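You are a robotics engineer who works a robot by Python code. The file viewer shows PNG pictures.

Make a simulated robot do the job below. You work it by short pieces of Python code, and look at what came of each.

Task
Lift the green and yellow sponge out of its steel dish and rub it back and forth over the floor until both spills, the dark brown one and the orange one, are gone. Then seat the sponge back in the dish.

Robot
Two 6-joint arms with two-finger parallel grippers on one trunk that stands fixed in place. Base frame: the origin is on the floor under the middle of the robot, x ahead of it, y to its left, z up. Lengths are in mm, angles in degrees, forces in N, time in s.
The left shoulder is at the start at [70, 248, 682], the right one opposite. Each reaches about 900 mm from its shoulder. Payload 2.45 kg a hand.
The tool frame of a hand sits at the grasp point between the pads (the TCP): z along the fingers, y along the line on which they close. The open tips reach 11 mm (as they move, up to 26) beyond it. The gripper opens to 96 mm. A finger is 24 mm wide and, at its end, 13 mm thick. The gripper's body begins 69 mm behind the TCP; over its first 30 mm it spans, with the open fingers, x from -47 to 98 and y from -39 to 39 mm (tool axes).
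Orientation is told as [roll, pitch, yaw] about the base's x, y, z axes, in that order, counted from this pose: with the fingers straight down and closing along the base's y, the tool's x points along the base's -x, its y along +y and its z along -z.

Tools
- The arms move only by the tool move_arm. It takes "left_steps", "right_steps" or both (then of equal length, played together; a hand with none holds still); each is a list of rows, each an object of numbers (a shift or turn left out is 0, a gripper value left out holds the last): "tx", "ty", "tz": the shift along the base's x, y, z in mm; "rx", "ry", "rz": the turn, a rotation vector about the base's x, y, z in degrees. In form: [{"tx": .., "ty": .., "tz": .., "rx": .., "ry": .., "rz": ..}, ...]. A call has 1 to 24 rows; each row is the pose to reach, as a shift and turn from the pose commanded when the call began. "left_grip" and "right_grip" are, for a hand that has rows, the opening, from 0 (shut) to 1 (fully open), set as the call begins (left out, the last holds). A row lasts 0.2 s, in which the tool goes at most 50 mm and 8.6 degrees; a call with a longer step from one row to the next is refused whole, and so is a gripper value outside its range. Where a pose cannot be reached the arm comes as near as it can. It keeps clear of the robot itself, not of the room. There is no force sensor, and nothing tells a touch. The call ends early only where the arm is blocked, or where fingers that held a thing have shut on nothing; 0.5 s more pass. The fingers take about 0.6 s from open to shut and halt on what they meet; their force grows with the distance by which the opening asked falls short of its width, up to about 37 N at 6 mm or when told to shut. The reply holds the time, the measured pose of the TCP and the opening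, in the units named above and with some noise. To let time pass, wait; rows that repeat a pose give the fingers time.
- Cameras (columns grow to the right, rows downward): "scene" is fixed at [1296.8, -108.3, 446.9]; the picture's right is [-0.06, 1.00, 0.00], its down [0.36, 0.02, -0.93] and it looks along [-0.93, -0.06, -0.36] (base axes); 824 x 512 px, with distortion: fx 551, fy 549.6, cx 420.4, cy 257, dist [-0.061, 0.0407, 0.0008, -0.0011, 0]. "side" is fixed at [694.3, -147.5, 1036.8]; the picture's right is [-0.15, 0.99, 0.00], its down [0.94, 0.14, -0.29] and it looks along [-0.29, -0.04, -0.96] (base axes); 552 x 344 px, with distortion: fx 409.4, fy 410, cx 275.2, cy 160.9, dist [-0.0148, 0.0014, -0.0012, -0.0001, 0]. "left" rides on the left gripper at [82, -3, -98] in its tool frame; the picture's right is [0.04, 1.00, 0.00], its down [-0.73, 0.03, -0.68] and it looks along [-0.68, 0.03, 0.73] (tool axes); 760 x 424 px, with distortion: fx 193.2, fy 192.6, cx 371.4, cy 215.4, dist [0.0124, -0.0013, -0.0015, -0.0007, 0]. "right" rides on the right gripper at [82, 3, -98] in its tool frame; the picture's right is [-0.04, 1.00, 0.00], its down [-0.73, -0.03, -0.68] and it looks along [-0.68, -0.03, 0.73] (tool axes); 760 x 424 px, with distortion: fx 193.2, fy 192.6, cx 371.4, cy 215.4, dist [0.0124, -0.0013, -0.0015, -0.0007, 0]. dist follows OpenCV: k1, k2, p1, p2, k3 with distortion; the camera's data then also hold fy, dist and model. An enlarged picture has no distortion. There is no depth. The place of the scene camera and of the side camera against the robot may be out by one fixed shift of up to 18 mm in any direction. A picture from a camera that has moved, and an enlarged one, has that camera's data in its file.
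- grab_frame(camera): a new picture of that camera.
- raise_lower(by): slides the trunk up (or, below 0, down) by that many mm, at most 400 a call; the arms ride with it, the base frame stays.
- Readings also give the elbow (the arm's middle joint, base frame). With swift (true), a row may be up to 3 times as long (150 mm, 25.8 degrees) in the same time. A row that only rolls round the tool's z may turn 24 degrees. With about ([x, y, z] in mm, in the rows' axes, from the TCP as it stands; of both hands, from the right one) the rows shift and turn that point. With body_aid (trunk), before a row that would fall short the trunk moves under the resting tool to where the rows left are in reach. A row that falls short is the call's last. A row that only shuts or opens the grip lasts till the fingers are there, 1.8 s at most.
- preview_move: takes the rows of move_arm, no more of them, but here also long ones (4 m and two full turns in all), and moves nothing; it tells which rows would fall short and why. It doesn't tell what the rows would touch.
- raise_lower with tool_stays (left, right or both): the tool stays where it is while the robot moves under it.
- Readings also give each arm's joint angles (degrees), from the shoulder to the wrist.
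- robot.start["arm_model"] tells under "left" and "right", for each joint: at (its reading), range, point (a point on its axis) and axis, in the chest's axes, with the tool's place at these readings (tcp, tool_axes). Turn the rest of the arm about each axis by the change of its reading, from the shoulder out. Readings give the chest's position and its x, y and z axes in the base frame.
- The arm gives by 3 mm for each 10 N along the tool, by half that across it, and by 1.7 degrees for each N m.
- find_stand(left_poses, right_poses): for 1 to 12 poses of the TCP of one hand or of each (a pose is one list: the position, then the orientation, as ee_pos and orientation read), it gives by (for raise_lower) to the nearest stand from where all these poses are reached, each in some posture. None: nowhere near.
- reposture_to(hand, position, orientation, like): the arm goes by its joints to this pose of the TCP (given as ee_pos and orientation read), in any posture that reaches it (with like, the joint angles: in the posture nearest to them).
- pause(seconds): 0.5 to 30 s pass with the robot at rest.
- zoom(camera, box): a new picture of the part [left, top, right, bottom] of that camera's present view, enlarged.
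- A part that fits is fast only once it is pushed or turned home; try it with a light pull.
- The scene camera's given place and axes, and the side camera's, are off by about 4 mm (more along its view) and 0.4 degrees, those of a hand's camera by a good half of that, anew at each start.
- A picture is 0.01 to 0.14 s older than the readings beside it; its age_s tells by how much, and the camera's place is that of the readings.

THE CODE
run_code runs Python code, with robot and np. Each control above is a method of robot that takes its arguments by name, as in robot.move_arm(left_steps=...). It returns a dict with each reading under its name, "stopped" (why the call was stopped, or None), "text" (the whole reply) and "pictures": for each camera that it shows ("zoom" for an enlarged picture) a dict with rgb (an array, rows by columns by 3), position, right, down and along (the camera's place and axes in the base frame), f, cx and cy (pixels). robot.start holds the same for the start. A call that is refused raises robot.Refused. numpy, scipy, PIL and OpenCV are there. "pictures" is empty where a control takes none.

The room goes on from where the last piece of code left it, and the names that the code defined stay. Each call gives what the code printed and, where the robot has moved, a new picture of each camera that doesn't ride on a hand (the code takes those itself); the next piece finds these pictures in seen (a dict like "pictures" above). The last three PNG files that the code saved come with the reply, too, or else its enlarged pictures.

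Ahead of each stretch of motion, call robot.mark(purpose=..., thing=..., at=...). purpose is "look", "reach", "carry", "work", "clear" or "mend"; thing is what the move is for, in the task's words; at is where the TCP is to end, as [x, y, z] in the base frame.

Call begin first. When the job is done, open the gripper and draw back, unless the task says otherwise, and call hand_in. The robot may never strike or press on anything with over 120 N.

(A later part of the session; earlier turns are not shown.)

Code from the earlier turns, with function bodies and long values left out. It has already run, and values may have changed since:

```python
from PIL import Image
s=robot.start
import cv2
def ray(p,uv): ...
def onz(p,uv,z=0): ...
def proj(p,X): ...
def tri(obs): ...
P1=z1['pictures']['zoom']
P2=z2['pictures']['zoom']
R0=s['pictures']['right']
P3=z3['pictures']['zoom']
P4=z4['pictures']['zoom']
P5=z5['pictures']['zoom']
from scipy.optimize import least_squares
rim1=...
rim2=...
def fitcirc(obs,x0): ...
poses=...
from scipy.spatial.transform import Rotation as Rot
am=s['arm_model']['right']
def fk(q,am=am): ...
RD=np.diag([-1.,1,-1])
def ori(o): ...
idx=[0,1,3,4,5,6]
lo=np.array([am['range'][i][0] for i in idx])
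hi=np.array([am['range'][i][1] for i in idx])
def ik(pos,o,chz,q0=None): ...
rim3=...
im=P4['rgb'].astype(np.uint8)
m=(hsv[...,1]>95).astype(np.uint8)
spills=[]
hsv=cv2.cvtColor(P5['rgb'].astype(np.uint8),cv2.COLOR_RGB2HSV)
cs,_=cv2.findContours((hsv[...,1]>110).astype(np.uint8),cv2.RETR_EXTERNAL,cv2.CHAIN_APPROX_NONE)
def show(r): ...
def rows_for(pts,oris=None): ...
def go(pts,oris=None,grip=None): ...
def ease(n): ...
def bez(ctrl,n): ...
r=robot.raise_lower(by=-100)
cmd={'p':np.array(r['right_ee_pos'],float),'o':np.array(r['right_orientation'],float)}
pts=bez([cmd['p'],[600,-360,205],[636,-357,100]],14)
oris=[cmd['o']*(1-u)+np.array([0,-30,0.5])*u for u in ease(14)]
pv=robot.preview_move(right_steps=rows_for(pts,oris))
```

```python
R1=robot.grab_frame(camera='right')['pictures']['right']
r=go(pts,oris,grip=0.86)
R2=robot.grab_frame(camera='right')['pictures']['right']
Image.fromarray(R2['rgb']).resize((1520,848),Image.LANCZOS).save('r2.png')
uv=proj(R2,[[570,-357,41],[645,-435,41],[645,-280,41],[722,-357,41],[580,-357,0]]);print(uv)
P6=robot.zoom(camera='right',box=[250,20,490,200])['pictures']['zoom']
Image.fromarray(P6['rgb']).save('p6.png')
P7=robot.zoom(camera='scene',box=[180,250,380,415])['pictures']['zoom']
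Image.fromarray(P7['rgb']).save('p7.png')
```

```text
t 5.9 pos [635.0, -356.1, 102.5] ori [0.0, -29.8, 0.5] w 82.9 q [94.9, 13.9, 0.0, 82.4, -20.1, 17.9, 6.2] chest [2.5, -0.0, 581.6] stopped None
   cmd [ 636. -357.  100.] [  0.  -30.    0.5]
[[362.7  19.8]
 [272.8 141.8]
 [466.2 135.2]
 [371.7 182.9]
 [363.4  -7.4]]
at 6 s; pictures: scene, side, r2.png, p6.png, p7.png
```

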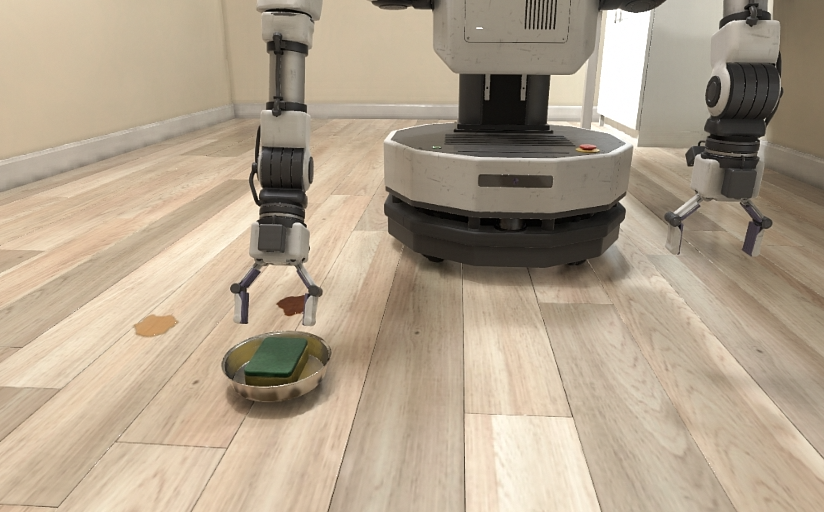

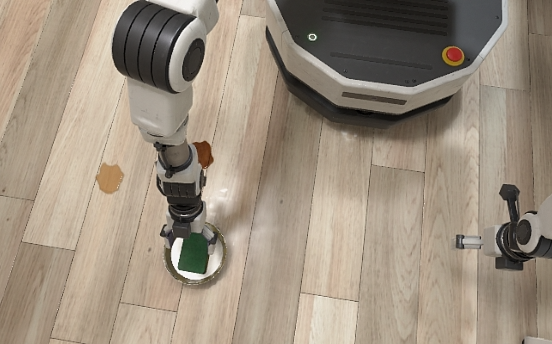

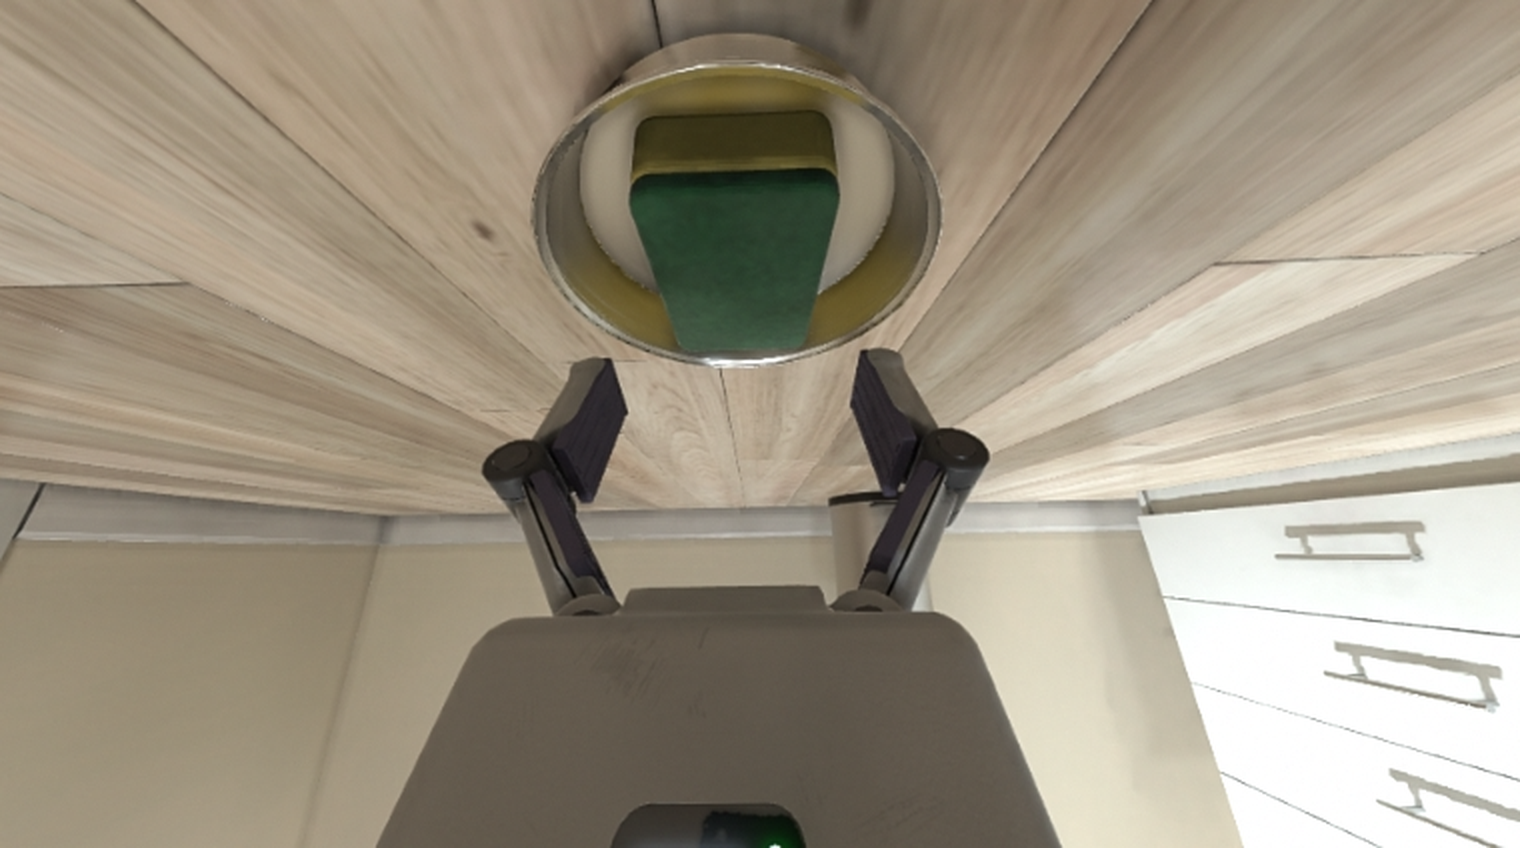

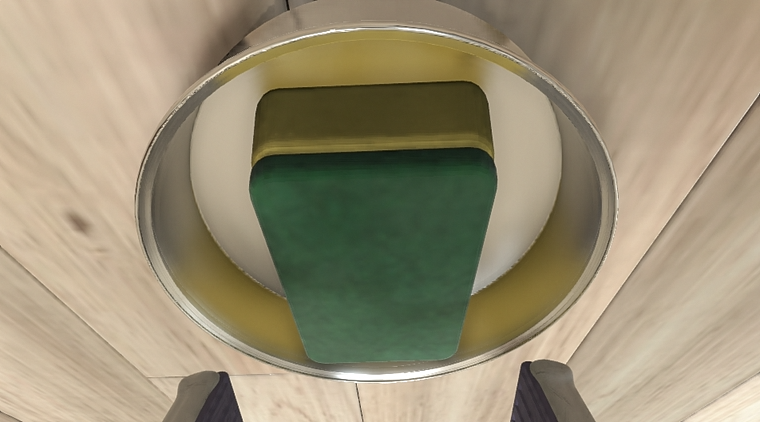

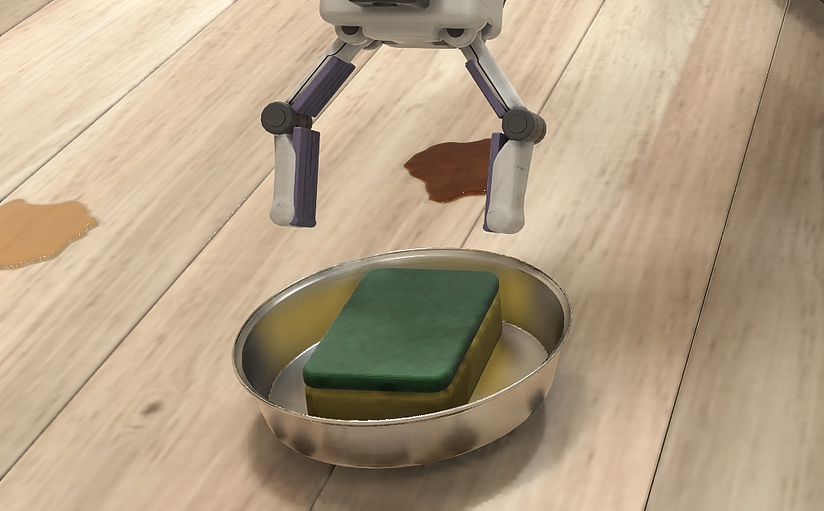

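```python
g=robot.grab_frame(camera='right');print(g['text'])
print({a:b for a,b in P6.items() if a!='rgb'})
rim6=[(135,205),(143,155),(175,104),(230,61),(300,33),(375,22),(450,32),(520,62),(580,110),(612,165),(619,210),(603,268),(550,327),(480,366),(385,382),(300,374),(220,340),(160,277)]
def fitc(obs,x0):
    def r(x): return np.concatenate([np.linalg.norm(onz(p,uv,x[2])[:,:2]-x[:2],axis=1)-x[3] for p,uv in obs])
    o=least_squares(r,x0);return o.x,np.std(o.fun)
print(fitc([(P3,rim3),(P6,rim6)],[645,-357,41,75]))
print('knot',tri([(P3,(129,197)),(P6,(78,222))]),onz(P6,(78,222)),onz(P3,(129,197)))
for z in (40,43,45):
    print(z,onz(P6,[(252,205),(303,345),(495,200),(460,345),(380,362),(372,168)],z))
print('seam',[onz(P6,[(372,151)],z) for z in (32,35,38)])
print('bottom',[onz(P6,[(290,87),(455,81)],z) for z in (0,2,4,6,8)])
flo=[(191,170),(200,215),(235,265),(280,295),(480,290),(530,247),(556,195),(561,150)]
for z in (2,5):
    X=onz(P6,flo,z);o=least_squares(lambda x:np.linalg.norm(X[:,:2]-x[:2],axis=1)-x[2],[645,-350,75]);print(z,o.x)
flo2=[(181,175),(190,125),(215,90),(285,67),(340,83),(378,125),(388,170),(375,225),(335,267),(280,280),(225,261),(192,220)]
flo1=[(208,338),(225,305),(275,263),(565,230),(605,250),(625,278)]
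print(fitc([(P1,flo1),(P2,flo2)],[645,-357,4,65]))
```

```text
taken
{'position': array([ 515. , -353.9,  146.4]), 'right': array([0., 1., 0.]), 'down': array([ 0.3, -0. ,  1. ]), 'along': array([ 1. , -0. , -0.3]), 'f': 458.1, 'cx': 382.9, 'cy': 457.6, 'age_s': 0.048}
(array([ 647.3, -356.8,   41.6,   74.5]), np.float64(1.2466763360737283))
knot (array([ 659.3, -477.7,   -2.1]), [np.float64(0.3801227689262855), np.float64(0.38012276892621316)]) [[ 657.7 -476.3    0. ]] [[ 656.3 -477.1    0. ]]
40 [[ 615.1 -391.1   40. ]
 [ 688.6 -391.    40. ]
 [ 616.5 -323.2   40. ]
 [ 692.6 -322.8   40. ]
 [ 705.4 -358.2   40. ]
 [ 605.1 -357.    40. ]]
43 [[ 612.3 -390.1   43. ]
 [ 683.7 -390.    43. ]
 [ 613.7 -324.    43. ]
 [ 687.6 -323.6   43. ]
 [ 700.  -358.1   43. ]
 [ 602.6 -356.9   43. ]]
45 [[ 610.4 -389.4   45. ]
 [ 680.4 -389.3   45. ]
 [ 611.7 -324.6   45. ]
 [ 684.2 -324.2   45. ]
 [ 696.4 -358.    45. ]
 [ 600.9 -356.9   45. ]]
seam [array([[ 606.9, -357. ,   32. ]]), array([[ 604.5, -356.9,   35. ]]), array([[ 602.1, -356.8,   38. ]])]
bottom [array([[ 611.3, -381.2,    0. ],
       [ 611.6, -332.3,    0. ]]), array([[ 610. , -380.9,    2. ],
       [ 610.3, -332.6,    2. ]]), array([[ 608.7, -380.5,    4. ],
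       [ 608.9, -332.9,    4. ]]), array([[ 607.4, -380.1,    6. ],
       [ 607.6, -333.2,    6. ]]), array([[ 606. , -379.7,    8. ],
       [ 606.3, -333.4,    8. ]])]
2 [ 658.2 -357.4   68.1]
5 [ 655.2 -357.3   66.7]
(array([ 644.4, -349.7,   11. ,   63.9]), np.float64(1.3646883553308287))
at 6 s; pictures: none, as the robot has not moved
```

```python
def circ(p,uv,z):
    X=onz(p,uv,z);o=least_squares(lambda x:np.linalg.norm(X[:,:2]-x[:2],axis=1)-x[2],[645,-350,75]);return o.x,np.std(o.fun).round(2)
for z in (39,40,41,42): print('rim',z,circ(P6,rim6,z),circ(P1,rim1,z),circ(P2,rim2,z))
for z in (8,10,12,14): print('floor',z,circ(P6,flo,z),circ(P1,flo1,z),circ(P2,flo2,z))
P8=robot.zoom(camera='scene',box=[235,328,335,392])['pictures']['zoom']
P9=robot.zoom(camera='right',box=[300,42,440,122])['pictures']['zoom']
def box(p,c,L,W,zs,name):
    im=p['rgb'].astype(np.uint8).copy()
    for z,col in zs:
        X=[[c[0]+a*L/2,c[1]+b*W/2,z] for a,b in ((-1,-1),(-1,1),(1,1),(1,-1))]
        cv2.polylines(im,[np.round(proj(p,X)).astype(np.int32)],True,col,1,cv2.LINE_AA)
    Image.fromarray(im).save(name)
zs=[(45,(255,0,0)),(37,(0,255,255)),(12,(0,0,255))]
box(P8,(645.5,-348.7),96,66,zs,'b8.png');box(P9,(648.5,-357),96,66,zs,'b9.png')
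```

```text
rim 39 (array([ 651.7, -356.7,   76.6]), np.float64(0.57)) (array([ 641.3, -350.6,   75.4]), np.float64(0.45)) (array([ 644.7, -349.8,   75.8]), np.float64(0.41))
rim 40 (array([ 650.4, -356.7,   75.9]), np.float64(0.57)) (array([ 642.9, -350. ,   75.2]), np.float64(0.45)) (array([ 644.8, -349.6,   75.7]), np.float64(0.41))
rim 41 (array([ 649.1, -356.6,   75.2]), np.float64(0.56)) (array([ 644.5, -349.4,   75.1]), np.float64(0.45)) (array([ 644.8, -349.4,   75.6]), np.float64(0.41))
rim 42 (array([ 647.8, -356.6,   74.5]), np.float64(0.56)) (array([ 646.2, -348.8,   74.9]), np.float64(0.45)) (array([ 644.9, -349.2,   75.5]), np.float64(0.41))
floor 8 (array([ 652.2, -357.2,   65.3]), np.float64(0.35)) (array([ 639.8, -351.4,   64.3]), np.float64(0.33)) (array([ 644.2, -350.3,   64.1]), np.float64(1.66))
floor 10 (array([ 650.2, -357.2,   64.4]), np.float64(0.34)) (array([ 642.8, -350.3,   64. ]), np.float64(0.33)) (array([ 644.3, -349.9,   63.9]), np.float64(1.66))
floor 12 (array([ 648.2, -357.1,   63.4]), np.float64(0.34)) (array([ 645.8, -349.2,   63.7]), np.float64(0.33)) (array([ 644.4, -349.5,   63.8]), np.float64(1.65))
floor 14 (array([ 646.3, -357.1,   62.5]), np.float64(0.33)) (array([ 648.8, -348.1,   63.4]), np.float64(0.33)) (array([ 644.5, -349.1,   63.7]), np.float64(1.65))
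at 6 s; pictures: b8.png, b9.png
```

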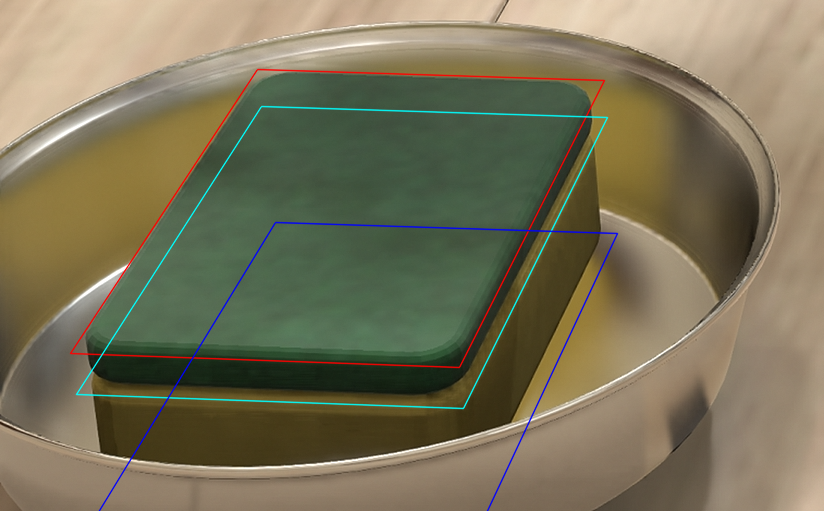

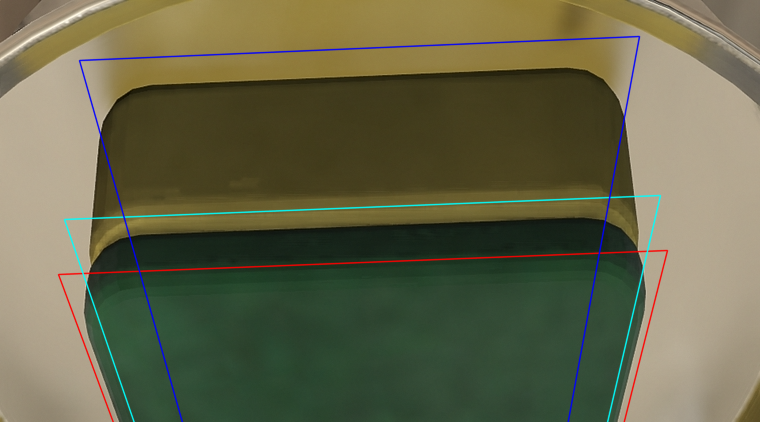

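```python
cmd['p']=np.array([635.1,-356.1,102.2])
def line(b,n): return [cmd['p']+(np.array(b,float)-cmd['p'])*u for u in ease(n)]
robot.mark(purpose='reach',thing='green and yellow sponge',at=[644,-357,44])
r=go(bez([cmd['p'],[644,-357,75],[644,-357,44]],5))
r=go([cmd['p']],grip=0)
rg=r
R3=robot.grab_frame(camera='right')['pictures']['right']
PA=robot.zoom(camera='right',box=[250,110,490,270])['pictures']['zoom']
PB=robot.zoom(camera='scene',box=[205,305,350,415])['pictures']['zoom']
```

```text
t 7.3 pos [643.6, -357.6, 45.5] ori [0.0, -29.8, 0.5] w 82.9 q [85.0, 12.3, 0.0, 69.9, -27.3, 16.0, 15.8] chest [2.5, -0.0, 581.6] stopped None
   cmd [ 644. -357.   44.] [  0.  -30.    0.5]
t 10.1 pos [644.5, -357.3, 47.6] ori [0.0, -30.3, 0.2] w 17.8 q [85.4, 12.5, 0.0, 70.6, -26.0, 16.7, 14.7] chest [2.0, 0.3, 581.7] stopped None
   cmd [ 644. -357.   44.] [  0.  -30.    0.5]
at 10 s; pictures: scene, side, 031_zoom.png, 032_zoom.png
```

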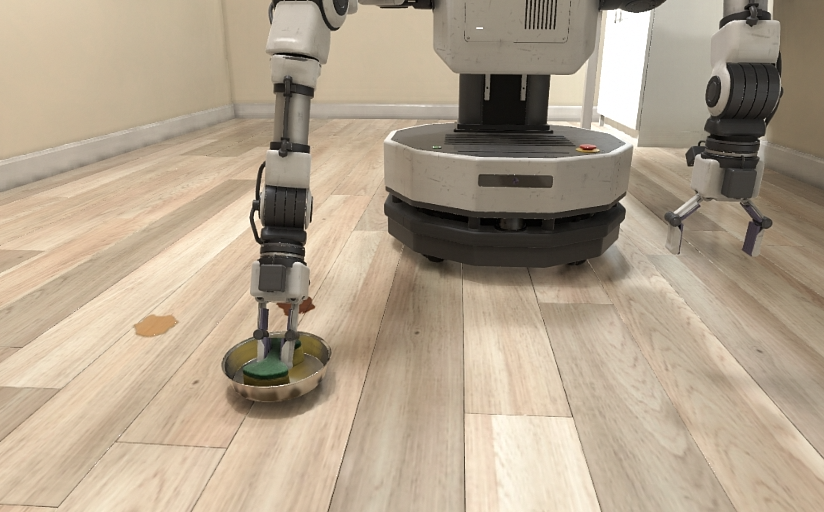

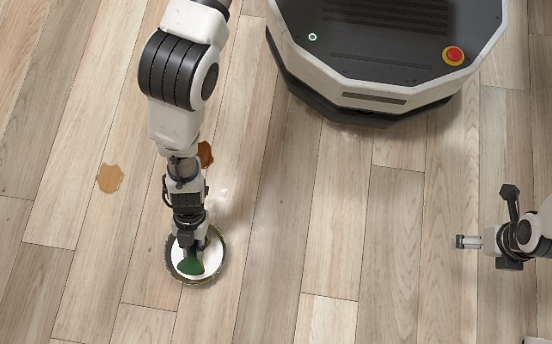

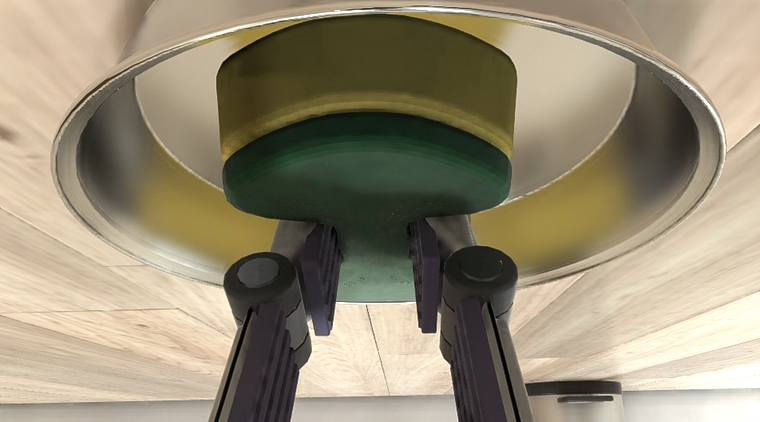

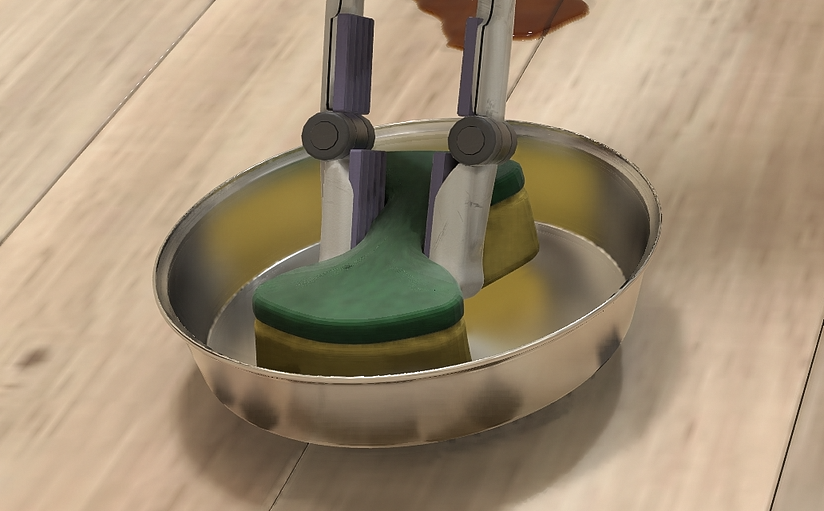

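```python
ctrl=[cmd['p'],[644,-357,115],[660,-357,140],[440,-355,125],[395,-352,105],[395,-352,37]]
C=bez(ctrl,200)
m=(C[:,0]<634)&(C[:,0]>505);print('lowest TCP over the rim',C[m,2].min())
pts=bez(ctrl,13);print(pts)
pv=robot.preview_move(right_steps=rows_for(pts));print(pv['text'])
assert C[m,2].min()>92 and 'every row' in pv['text']
robot.mark(purpose='carry',thing='sponge to the dark brown spill',at=[395,-352,37])
r=go(pts)
def zoom_at(cam,X,w,h):
    p=s['pictures'][cam];u,v=proj(p,X)[0]
    return robot.zoom(camera=cam,box=[int(max(0,u-w/2)),int(max(0,v-h/2)),int(u+w/2),int(v+h/2)])['pictures']['zoom']
PA=robot.zoom(camera='right',box=[230,80,510,260])['pictures']['zoom']
PB=zoom_at('scene',[397,-370,20],140,88)
```

```text
lowest TCP over the rim 98.96325717610537
[[ 644.  -357.    49.8]
 [ 644.  -357.    65.8]
 [ 639.7 -356.9   89.6]
 [ 617.6 -356.6  110.3]
 [ 583.1 -356.1  118.6]
 [ 544.8 -355.5  120. ]
 [ 505.6 -354.9  116.7]
 [ 467.9 -354.1  109.4]
 [ 434.4 -353.3   97.5]
 [ 409.3 -352.6   79.7]
 [ 397.6 -352.1   58.6]
 [ 395.1 -352.    42.8]
 [ 395.  -352.    37. ]]
every row is in reach
t 13.0 pos [393.8, -354.7, 38.9] ori [-0.1, -30.4, 0.3] w 17.8 q [82.3, 21.8, 0.0, 112.3, -15.6, 59.5, -9.6] chest [1.2, -0.4, 581.5] stopped None
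   cmd [ 395. -352.   37.] [  0.  -30.    0.5]
at 13 s; pictures: scene, side, 036_zoom.png, 037_zoom.png
```

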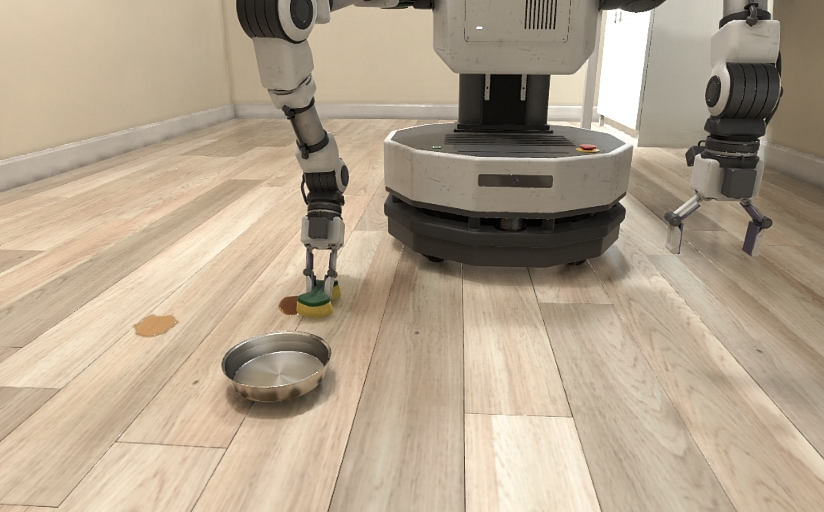

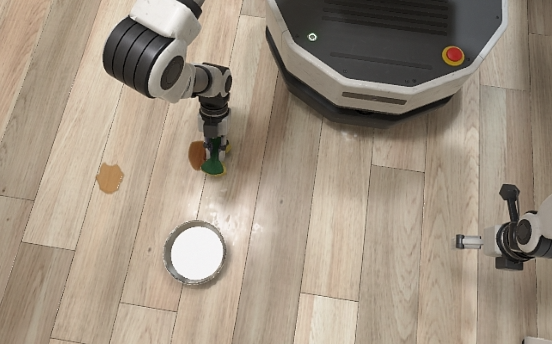

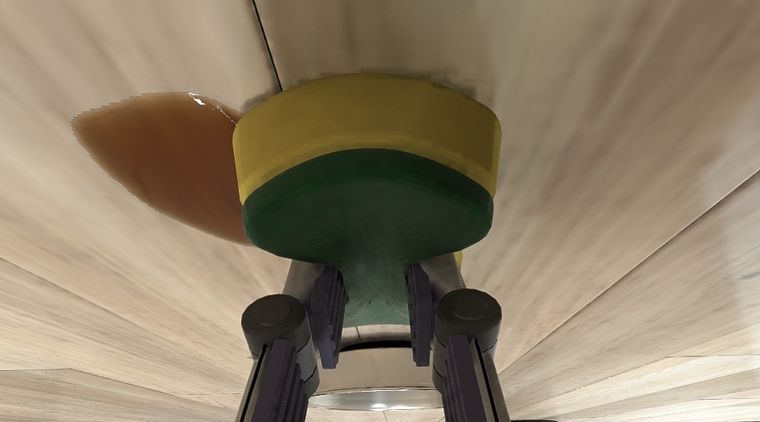

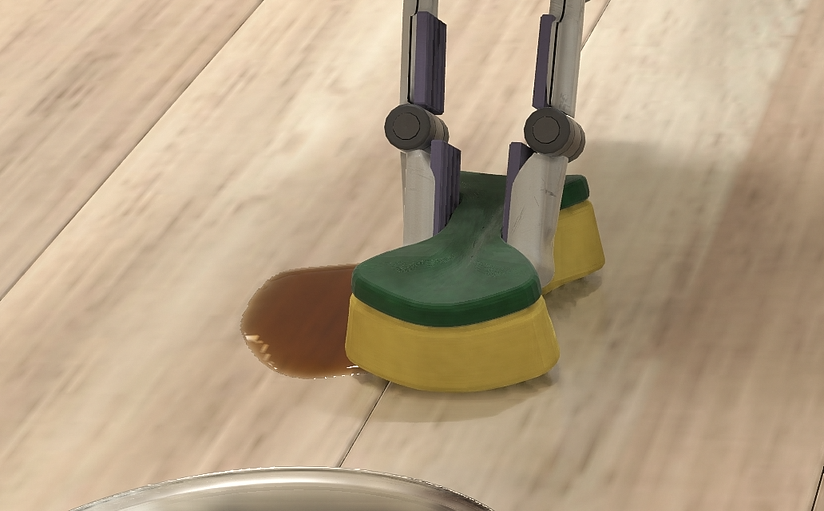

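```python
def strokes(ends,n=5):
    P=[];a=cmd['p'].copy()
    for b in ends:
        b=np.array(b,float)
        for k in range(1,n+1):
            u=(1-np.cos(np.pi*k/n))/2
            p=a+(b-a)*u;p[2]=b[2];P.append(p)
        a=b
    return P
robot.mark(purpose='work',thing='dark brown spill',at=[395,-472,33])
r=go(strokes([[395,-465,33],[395,-345,33],[395,-472,33]]))
PA=robot.zoom(camera='right',box=[280,70,640,260])['pictures']['zoom']
PB=zoom_at('scene',[397,-410,15],150,94)
PC=zoom_at('side',[397,-410,0],120,76)
```

```text
t 16.5 pos [391.9, -471.1, 35.0] ori [0.4, -30.0, 0.4] w 18.5 q [84.0, 41.4, 0.0, 102.2, -33.8, 45.9, -11.0] chest [1.0, -0.5, 581.3] stopped None
   cmd [ 395. -472.   33.] [  0.  -30.    0.5]
at 17 s; pictures: scene, side, 040_zoom.png, 041_zoom.png, 042_zoom.png
```

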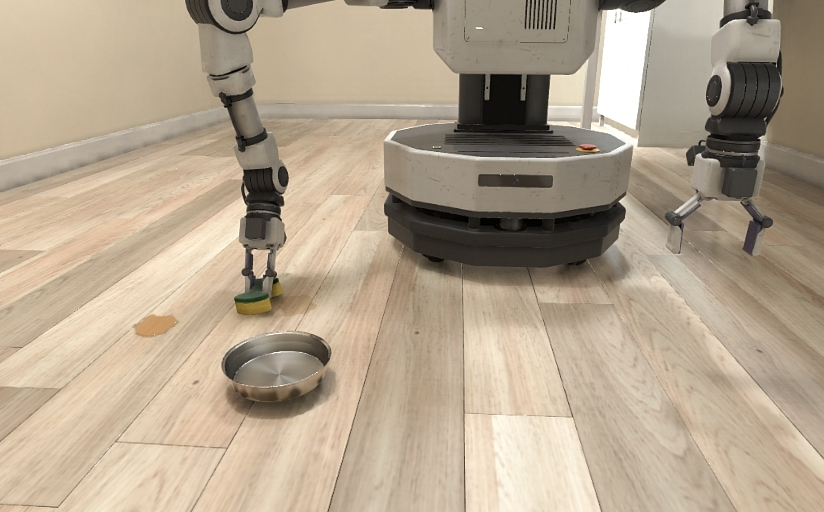

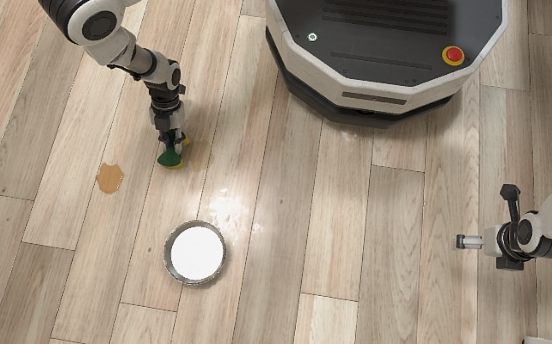

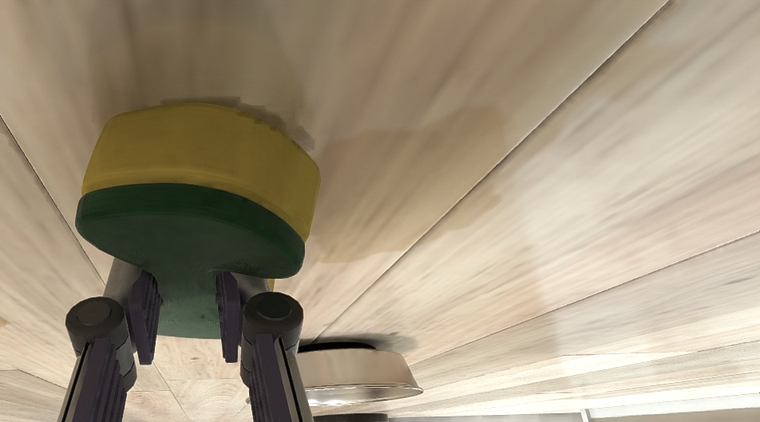

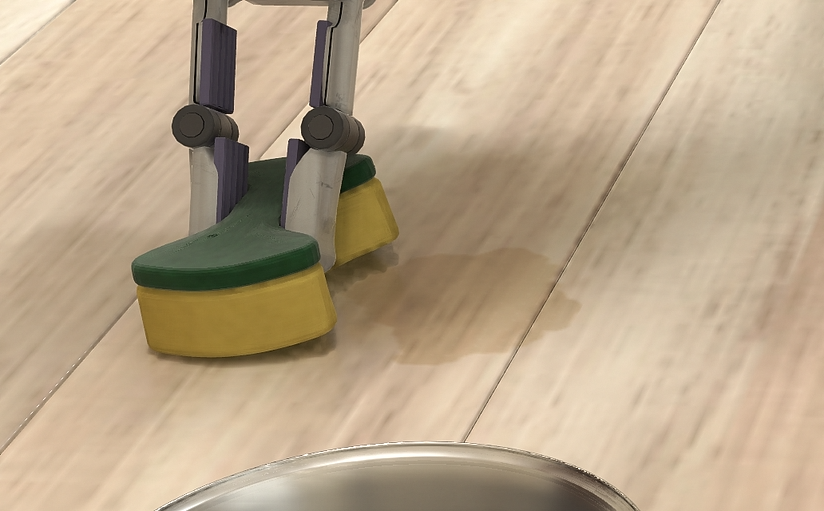

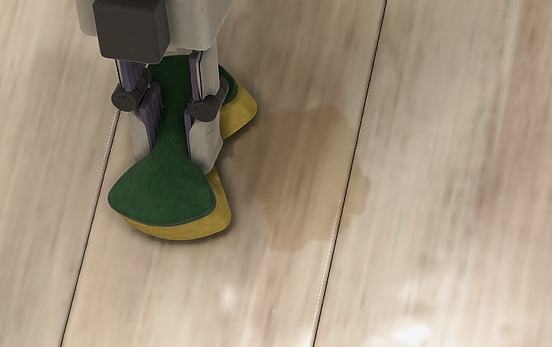

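```python
st1=(PA,PB,PC)
robot.mark(purpose='work',thing='dark brown spill',at=[398,-480,31])
r=go(strokes([[404,-350,31],[404,-460,31],[391,-350,31],[391,-460,31],[398,-350,31],[398,-480,31]],4))
PA=robot.zoom(camera='right',box=[280,70,640,260])['pictures']['zoom']
PB=zoom_at('scene',[397,-410,15],150,94)
PC=zoom_at('side',[397,-410,0],120,76)
```

```text
t 21.9 pos [395.9, -476.8, 31.8] ori [0.5, -30.0, 0.4] w 18.5 q [83.8, 41.8, 0.0, 100.7, -35.2, 44.6, -9.6] chest [0.9, -0.3, 581.3] stopped None
   cmd [ 398. -480.   31.] [  0.  -30.    0.5]
at 22 s; pictures: scene, side, 045_zoom.png, 046_zoom.png, 047_zoom.png
```

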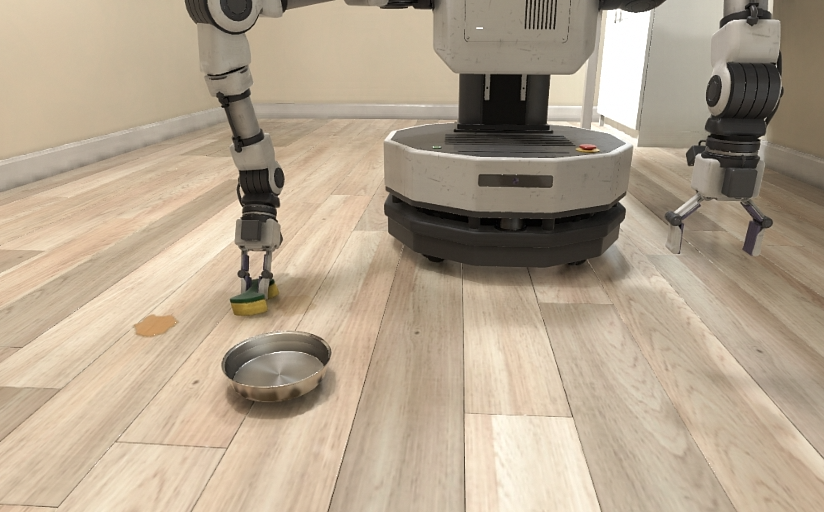

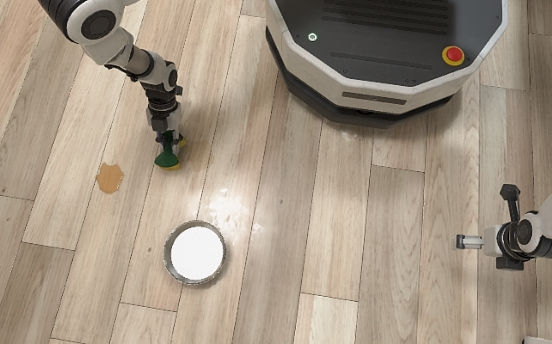

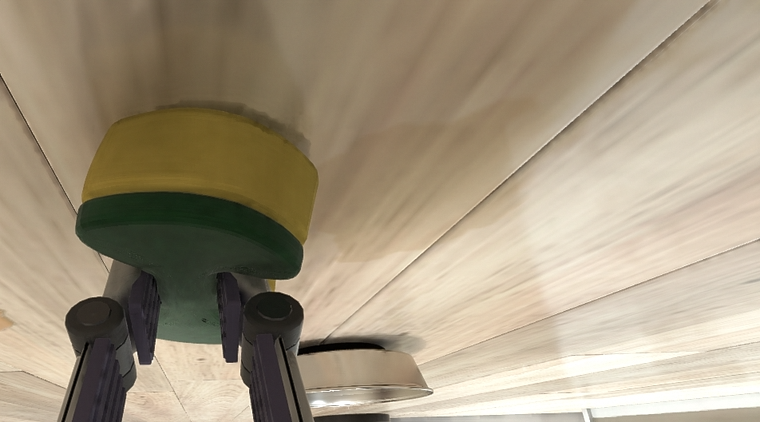

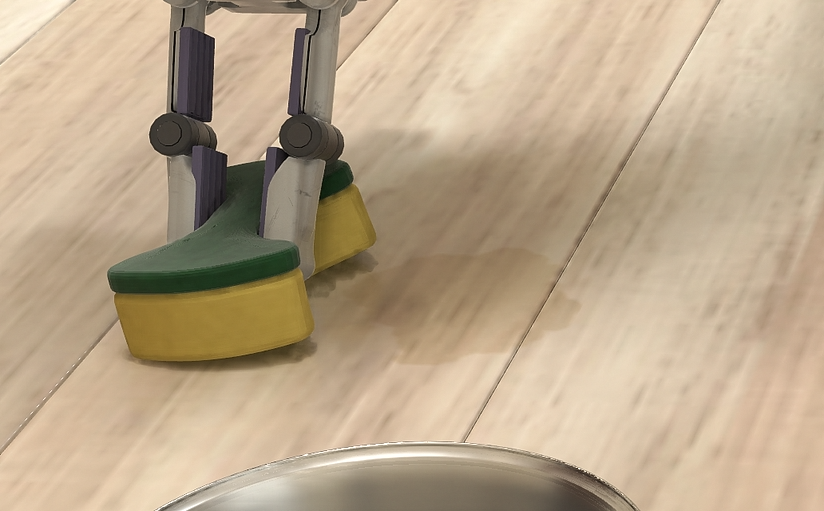

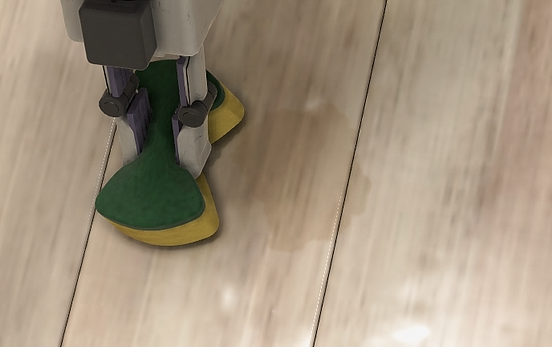

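```python
st2=(PA,PB,PC)
def rect(p,c,half=90,res=0.5):
    g=np.arange(-half,half,res);XX,YY=np.meshgrid(g+c[0],g+c[1],indexing='ij')
    uv=proj(p,np.stack([XX.ravel(),YY.ravel(),0*XX.ravel()],1)).reshape(len(g),len(g),2).astype(np.float32)
    return cv2.remap(p['rgb'].astype(np.float32),uv[...,0],uv[...,1],cv2.INTER_LINEAR)
def chroma(im,sig=2):
    im=cv2.GaussianBlur(im.astype(np.float32),(0,0),sig)+1
    return np.log((im[...,0]*.3+im[...,1]*.7)/im[...,2])
def gray(c,a,b): return np.repeat(np.clip((c-a)/(b-a)*255,0,255)[...,None],3,2).astype(np.uint8)
cb=(395,-395)
ims=[rect(p,cb) for p in (st1[1],st2[1],st1[2],st2[2])]
Image.fromarray(np.vstack([np.hstack([i.astype(np.uint8) for i in ims]),np.hstack([gray(chroma(i),.15,.5) for i in ims])])).save('c.png')
m0=(cv2.cvtColor(rect(P4,cb).astype(np.uint8),cv2.COLOR_RGB2HSV)[...,1]>95).astype(np.uint8)
def contrast(im,m0,valid=None):
    din=cv2.distanceTransform(m0,cv2.DIST_L2,3);do=cv2.distanceTransform(1-m0,cv2.DIST_L2,3)
    c=chroma(im,1);v=np.ones_like(m0,bool) if valid is None else valid
    return round(float(c[(din>6)&(din<18)&v].mean()-c[(do>6)&(do<18)&v].mean()),4)
val=np.zeros_like(m0,bool);val[:,140:]=True
print([contrast(i,m0,val) for i in ims])
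# fingertip corner heights (scene camera frame is shifted by about (-3,+8,0))
for uv in [(308,278),(313,272)]:
    d=ray(PB,uv)[0];y=-476.8+8+9+11;print(PB['position']+d*(y-PB['position'][1])/d[1], PB['position']+d*(396-3+22-PB['position'][0])/d[0])
PD=zoom_at('scene',[397,-455,15],64,40);Image.fromarray(PD['rgb']).save('pd.png')
```

```text
[0.0984, 0.0783, 0.1057, 0.0836]
[ 399.  -448.8    7.5] [ 415.  -442.7   15.4]
[ 393.8 -448.8    7.3] [ 415.  -440.8   17.7]
at 22 s; pictures: c.png, pd.png
```

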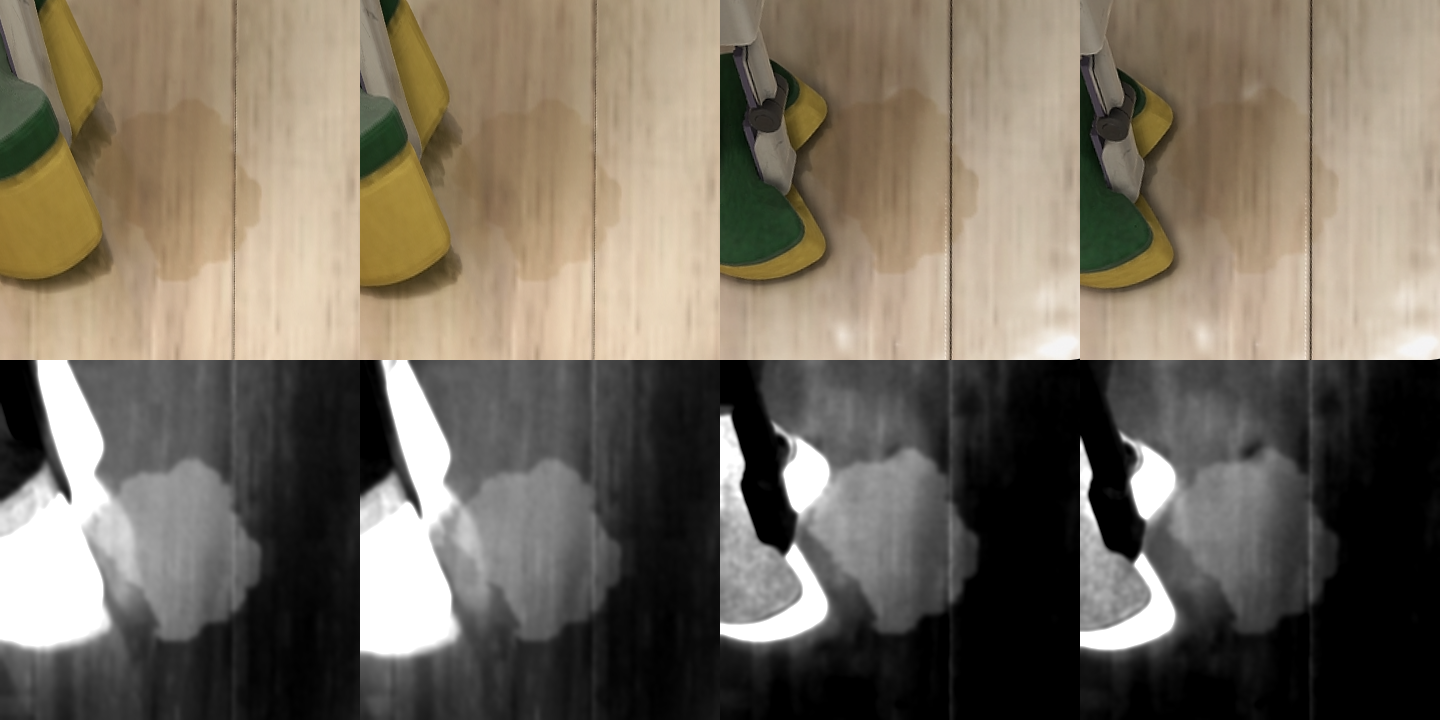

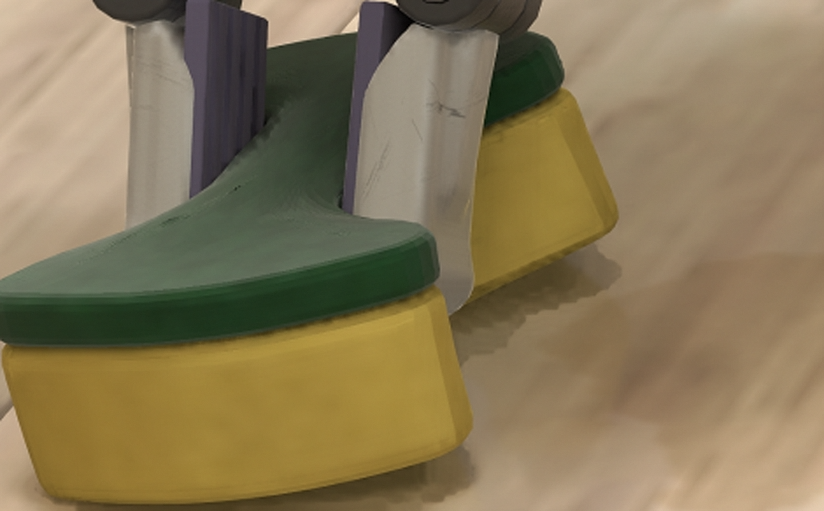

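```python
def toolcam(p):
    q=dict(p);q['position']=np.array([82,3,-98.])
    Rt=ori(s['right_orientation'])
    for k in ('right','down','along'): q[k]=Rt.T@R0[k]
    q['position']=Rt.T@(R0['position']-np.array(s['right_ee_pos']))
    return q
def onplane(p,uv,ax,v):
    d=ray(p,uv);return p['position']+d*((v-p['position'][ax])/d[:,ax])[:,None]
T2=toolcam(R2)
print(onplane(T2,np.array([(611,358),(628,412),(590,500)])/2-.25,1,-41.5),onplane(T2,np.array([(861,350),(850,405),(889,494)])/2-.25,1,41.5))
print('pins open',onplane(T2,np.array([(511,457),(960,445)])/2-.25,0,13))
TA=toolcam(PA);print('pins shut',onplane(TA,[(94,314),(273,309)],0,13))
d=chroma(ims[0],3)-chroma(ims[1],3);d2=chroma(ims[2],3)-chroma(ims[3],3)
Image.fromarray(np.hstack([gray(d,-.02,.05),gray(d2,-.02,.05)])).resize((1440,720)).save('d.png')
```

```text
[[ 21.3 -41.5   3.3]
 [  0.2 -41.5   3.3]
 [  3.9 -41.5 -36.4]] [[  5.5  41.5  29.4]
 [-21.2  41.5  29.9]
 [-13.   41.5 -23.6]]
pins open [[ 13.  -61.1 -29.2]
 [ 13.   51.8 -28.9]]
pins shut [[ 13.  -27.4 -19.7]
 [ 13.   17.8 -19.6]]
at 22 s; pictures: d.png
```

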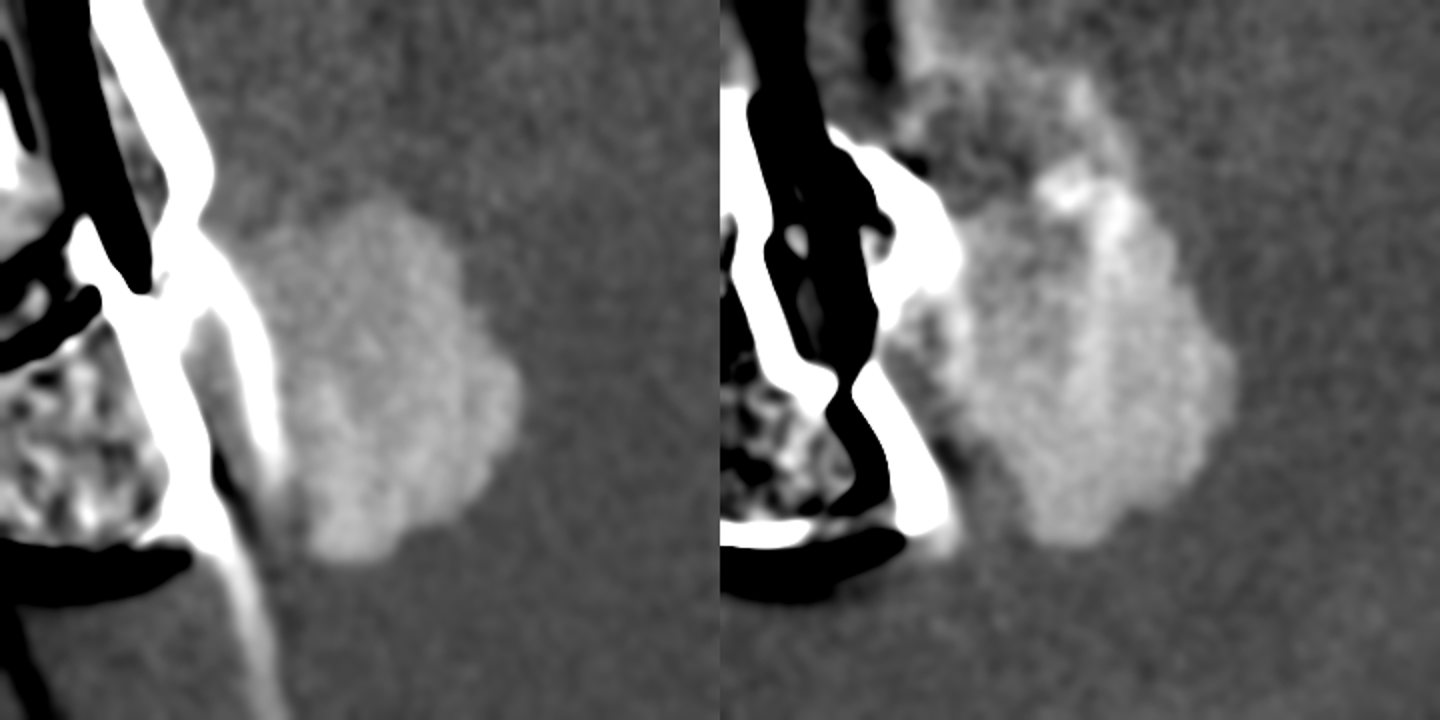

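```python
robot.mark(purpose='work',thing='dark brown spill',at=[398,-478,29.5])
def scrub(ends,ns):
    P=[];a=cmd['p'].copy()
    for b,n in zip(ends,ns):
        b=np.array(b,float)
        for u in {2:(.5,1),3:(.29,.71,1),4:(.17,.5,.83,1)}[n]:
            p=a+(b-a)*u;p[2]=b[2];P.append(p)
        a=b
    return P
z=29.5
r=go(scrub([[398,-360,z],[404,-450,z],[404,-355,z],[398,-450,z],[392,-355,z],[392,-450,z],[398,-360,z],[398,-478,z]],[3]*8))
PA=robot.zoom(camera='right',box=[280,70,640,260])['pictures']['zoom']
PB=zoom_at('scene',[397,-410,15],150,94)
PC=zoom_at('side',[397,-410,0],120,76)
st3=(PA,PB,PC)
ims=[rect(p,cb) for p in (st2[1],st3[1],st2[2],st3[2])]
print([contrast(i,m0,val) for i in ims])
Image.fromarray(PA['rgb']).save('a.png');Image.fromarray(PB['rgb']).save('b.png')
Image.fromarray(np.vstack([np.hstack([i.astype(np.uint8) for i in ims]),np.hstack([gray(chroma(i),.15,.5) for i in ims])])).save('c.png')
```

```text
Traceback (most recent call last):
  File "code16", line 12, in <module>
    r=go(scrub([[398,-360,z],[404,-450,z],[404,-355,z],[398,-450,z],[392,-355,z],[392,-450,z],[398,-360,z],[398,-478,z]],[3]*8))
  File "code6", line 13, in go
    r=robot.move_arm(right_steps=rows_for(pts,oris),**kw)
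Refused: row 2 steps farther than a row can; nothing moved
at 22 s; pictures: scene, side
```

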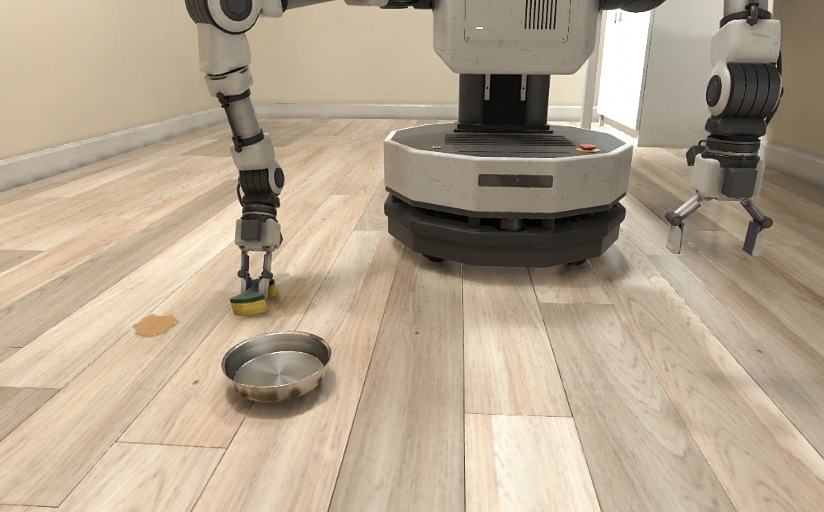

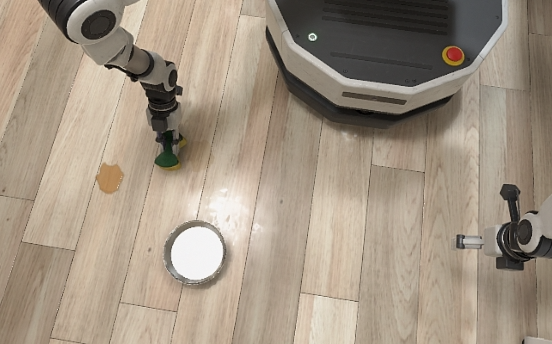

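```python
def scrub(ends,ns):
    P=[];a=cmd['p'].copy()
    for b,n in zip(ends,ns):
        b=np.array(b,float)
        for u in {2:(.5,1),3:(.31,.69,1),4:(.17,.5,.83,1)}[n]:
            p=a+(b-a)*u;p[2]=b[2];P.append(p)
        a=b
    return P
r=go(scrub([[398,-355,z],[404,-452,z],[404,-352,z],[398,-452,z],[392,-352,z],[392,-452,z],[398,-355,z],[398,-478,z]],[3]*8))
def look_brown(prev):
    PA=robot.zoom(camera='right',box=[280,70,640,260])['pictures']['zoom']
    PB=zoom_at('scene',[397,-410,15],150,94)
    PC=zoom_at('side',[397,-410,0],120,76)
    ims=[rect(p,cb) for p in (prev[1],PB,prev[2],PC)]
    print([contrast(i,m0,val) for i in ims])
    Image.fromarray(PA['rgb']).save('a.png');Image.fromarray(PB['rgb']).save('b.png')
    Image.fromarray(np.vstack([np.hstack([i.astype(np.uint8) for i in ims]),np.hstack([gray(chroma(i),.15,.5) for i in ims])])).save('c.png')
    return PA,PB,PC
st3=look_brown(st2)
```

```text
t 27.1 pos [399.5, -475.9, 32.5] ori [0.9, -30.1, 0.3] w 18.9 q [83.7, 41.2, 0.0, 100.3, -35.3, 44.6, -8.8] chest [0.8, -0.1, 581.3] stopped None
   cmd [ 398.  -478.    29.5] [  0.  -30.    0.5]
[0.0783, 0.0605, 0.0836, 0.0639]
at 27 s; pictures: scene, side, a.png, b.png, c.png
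```

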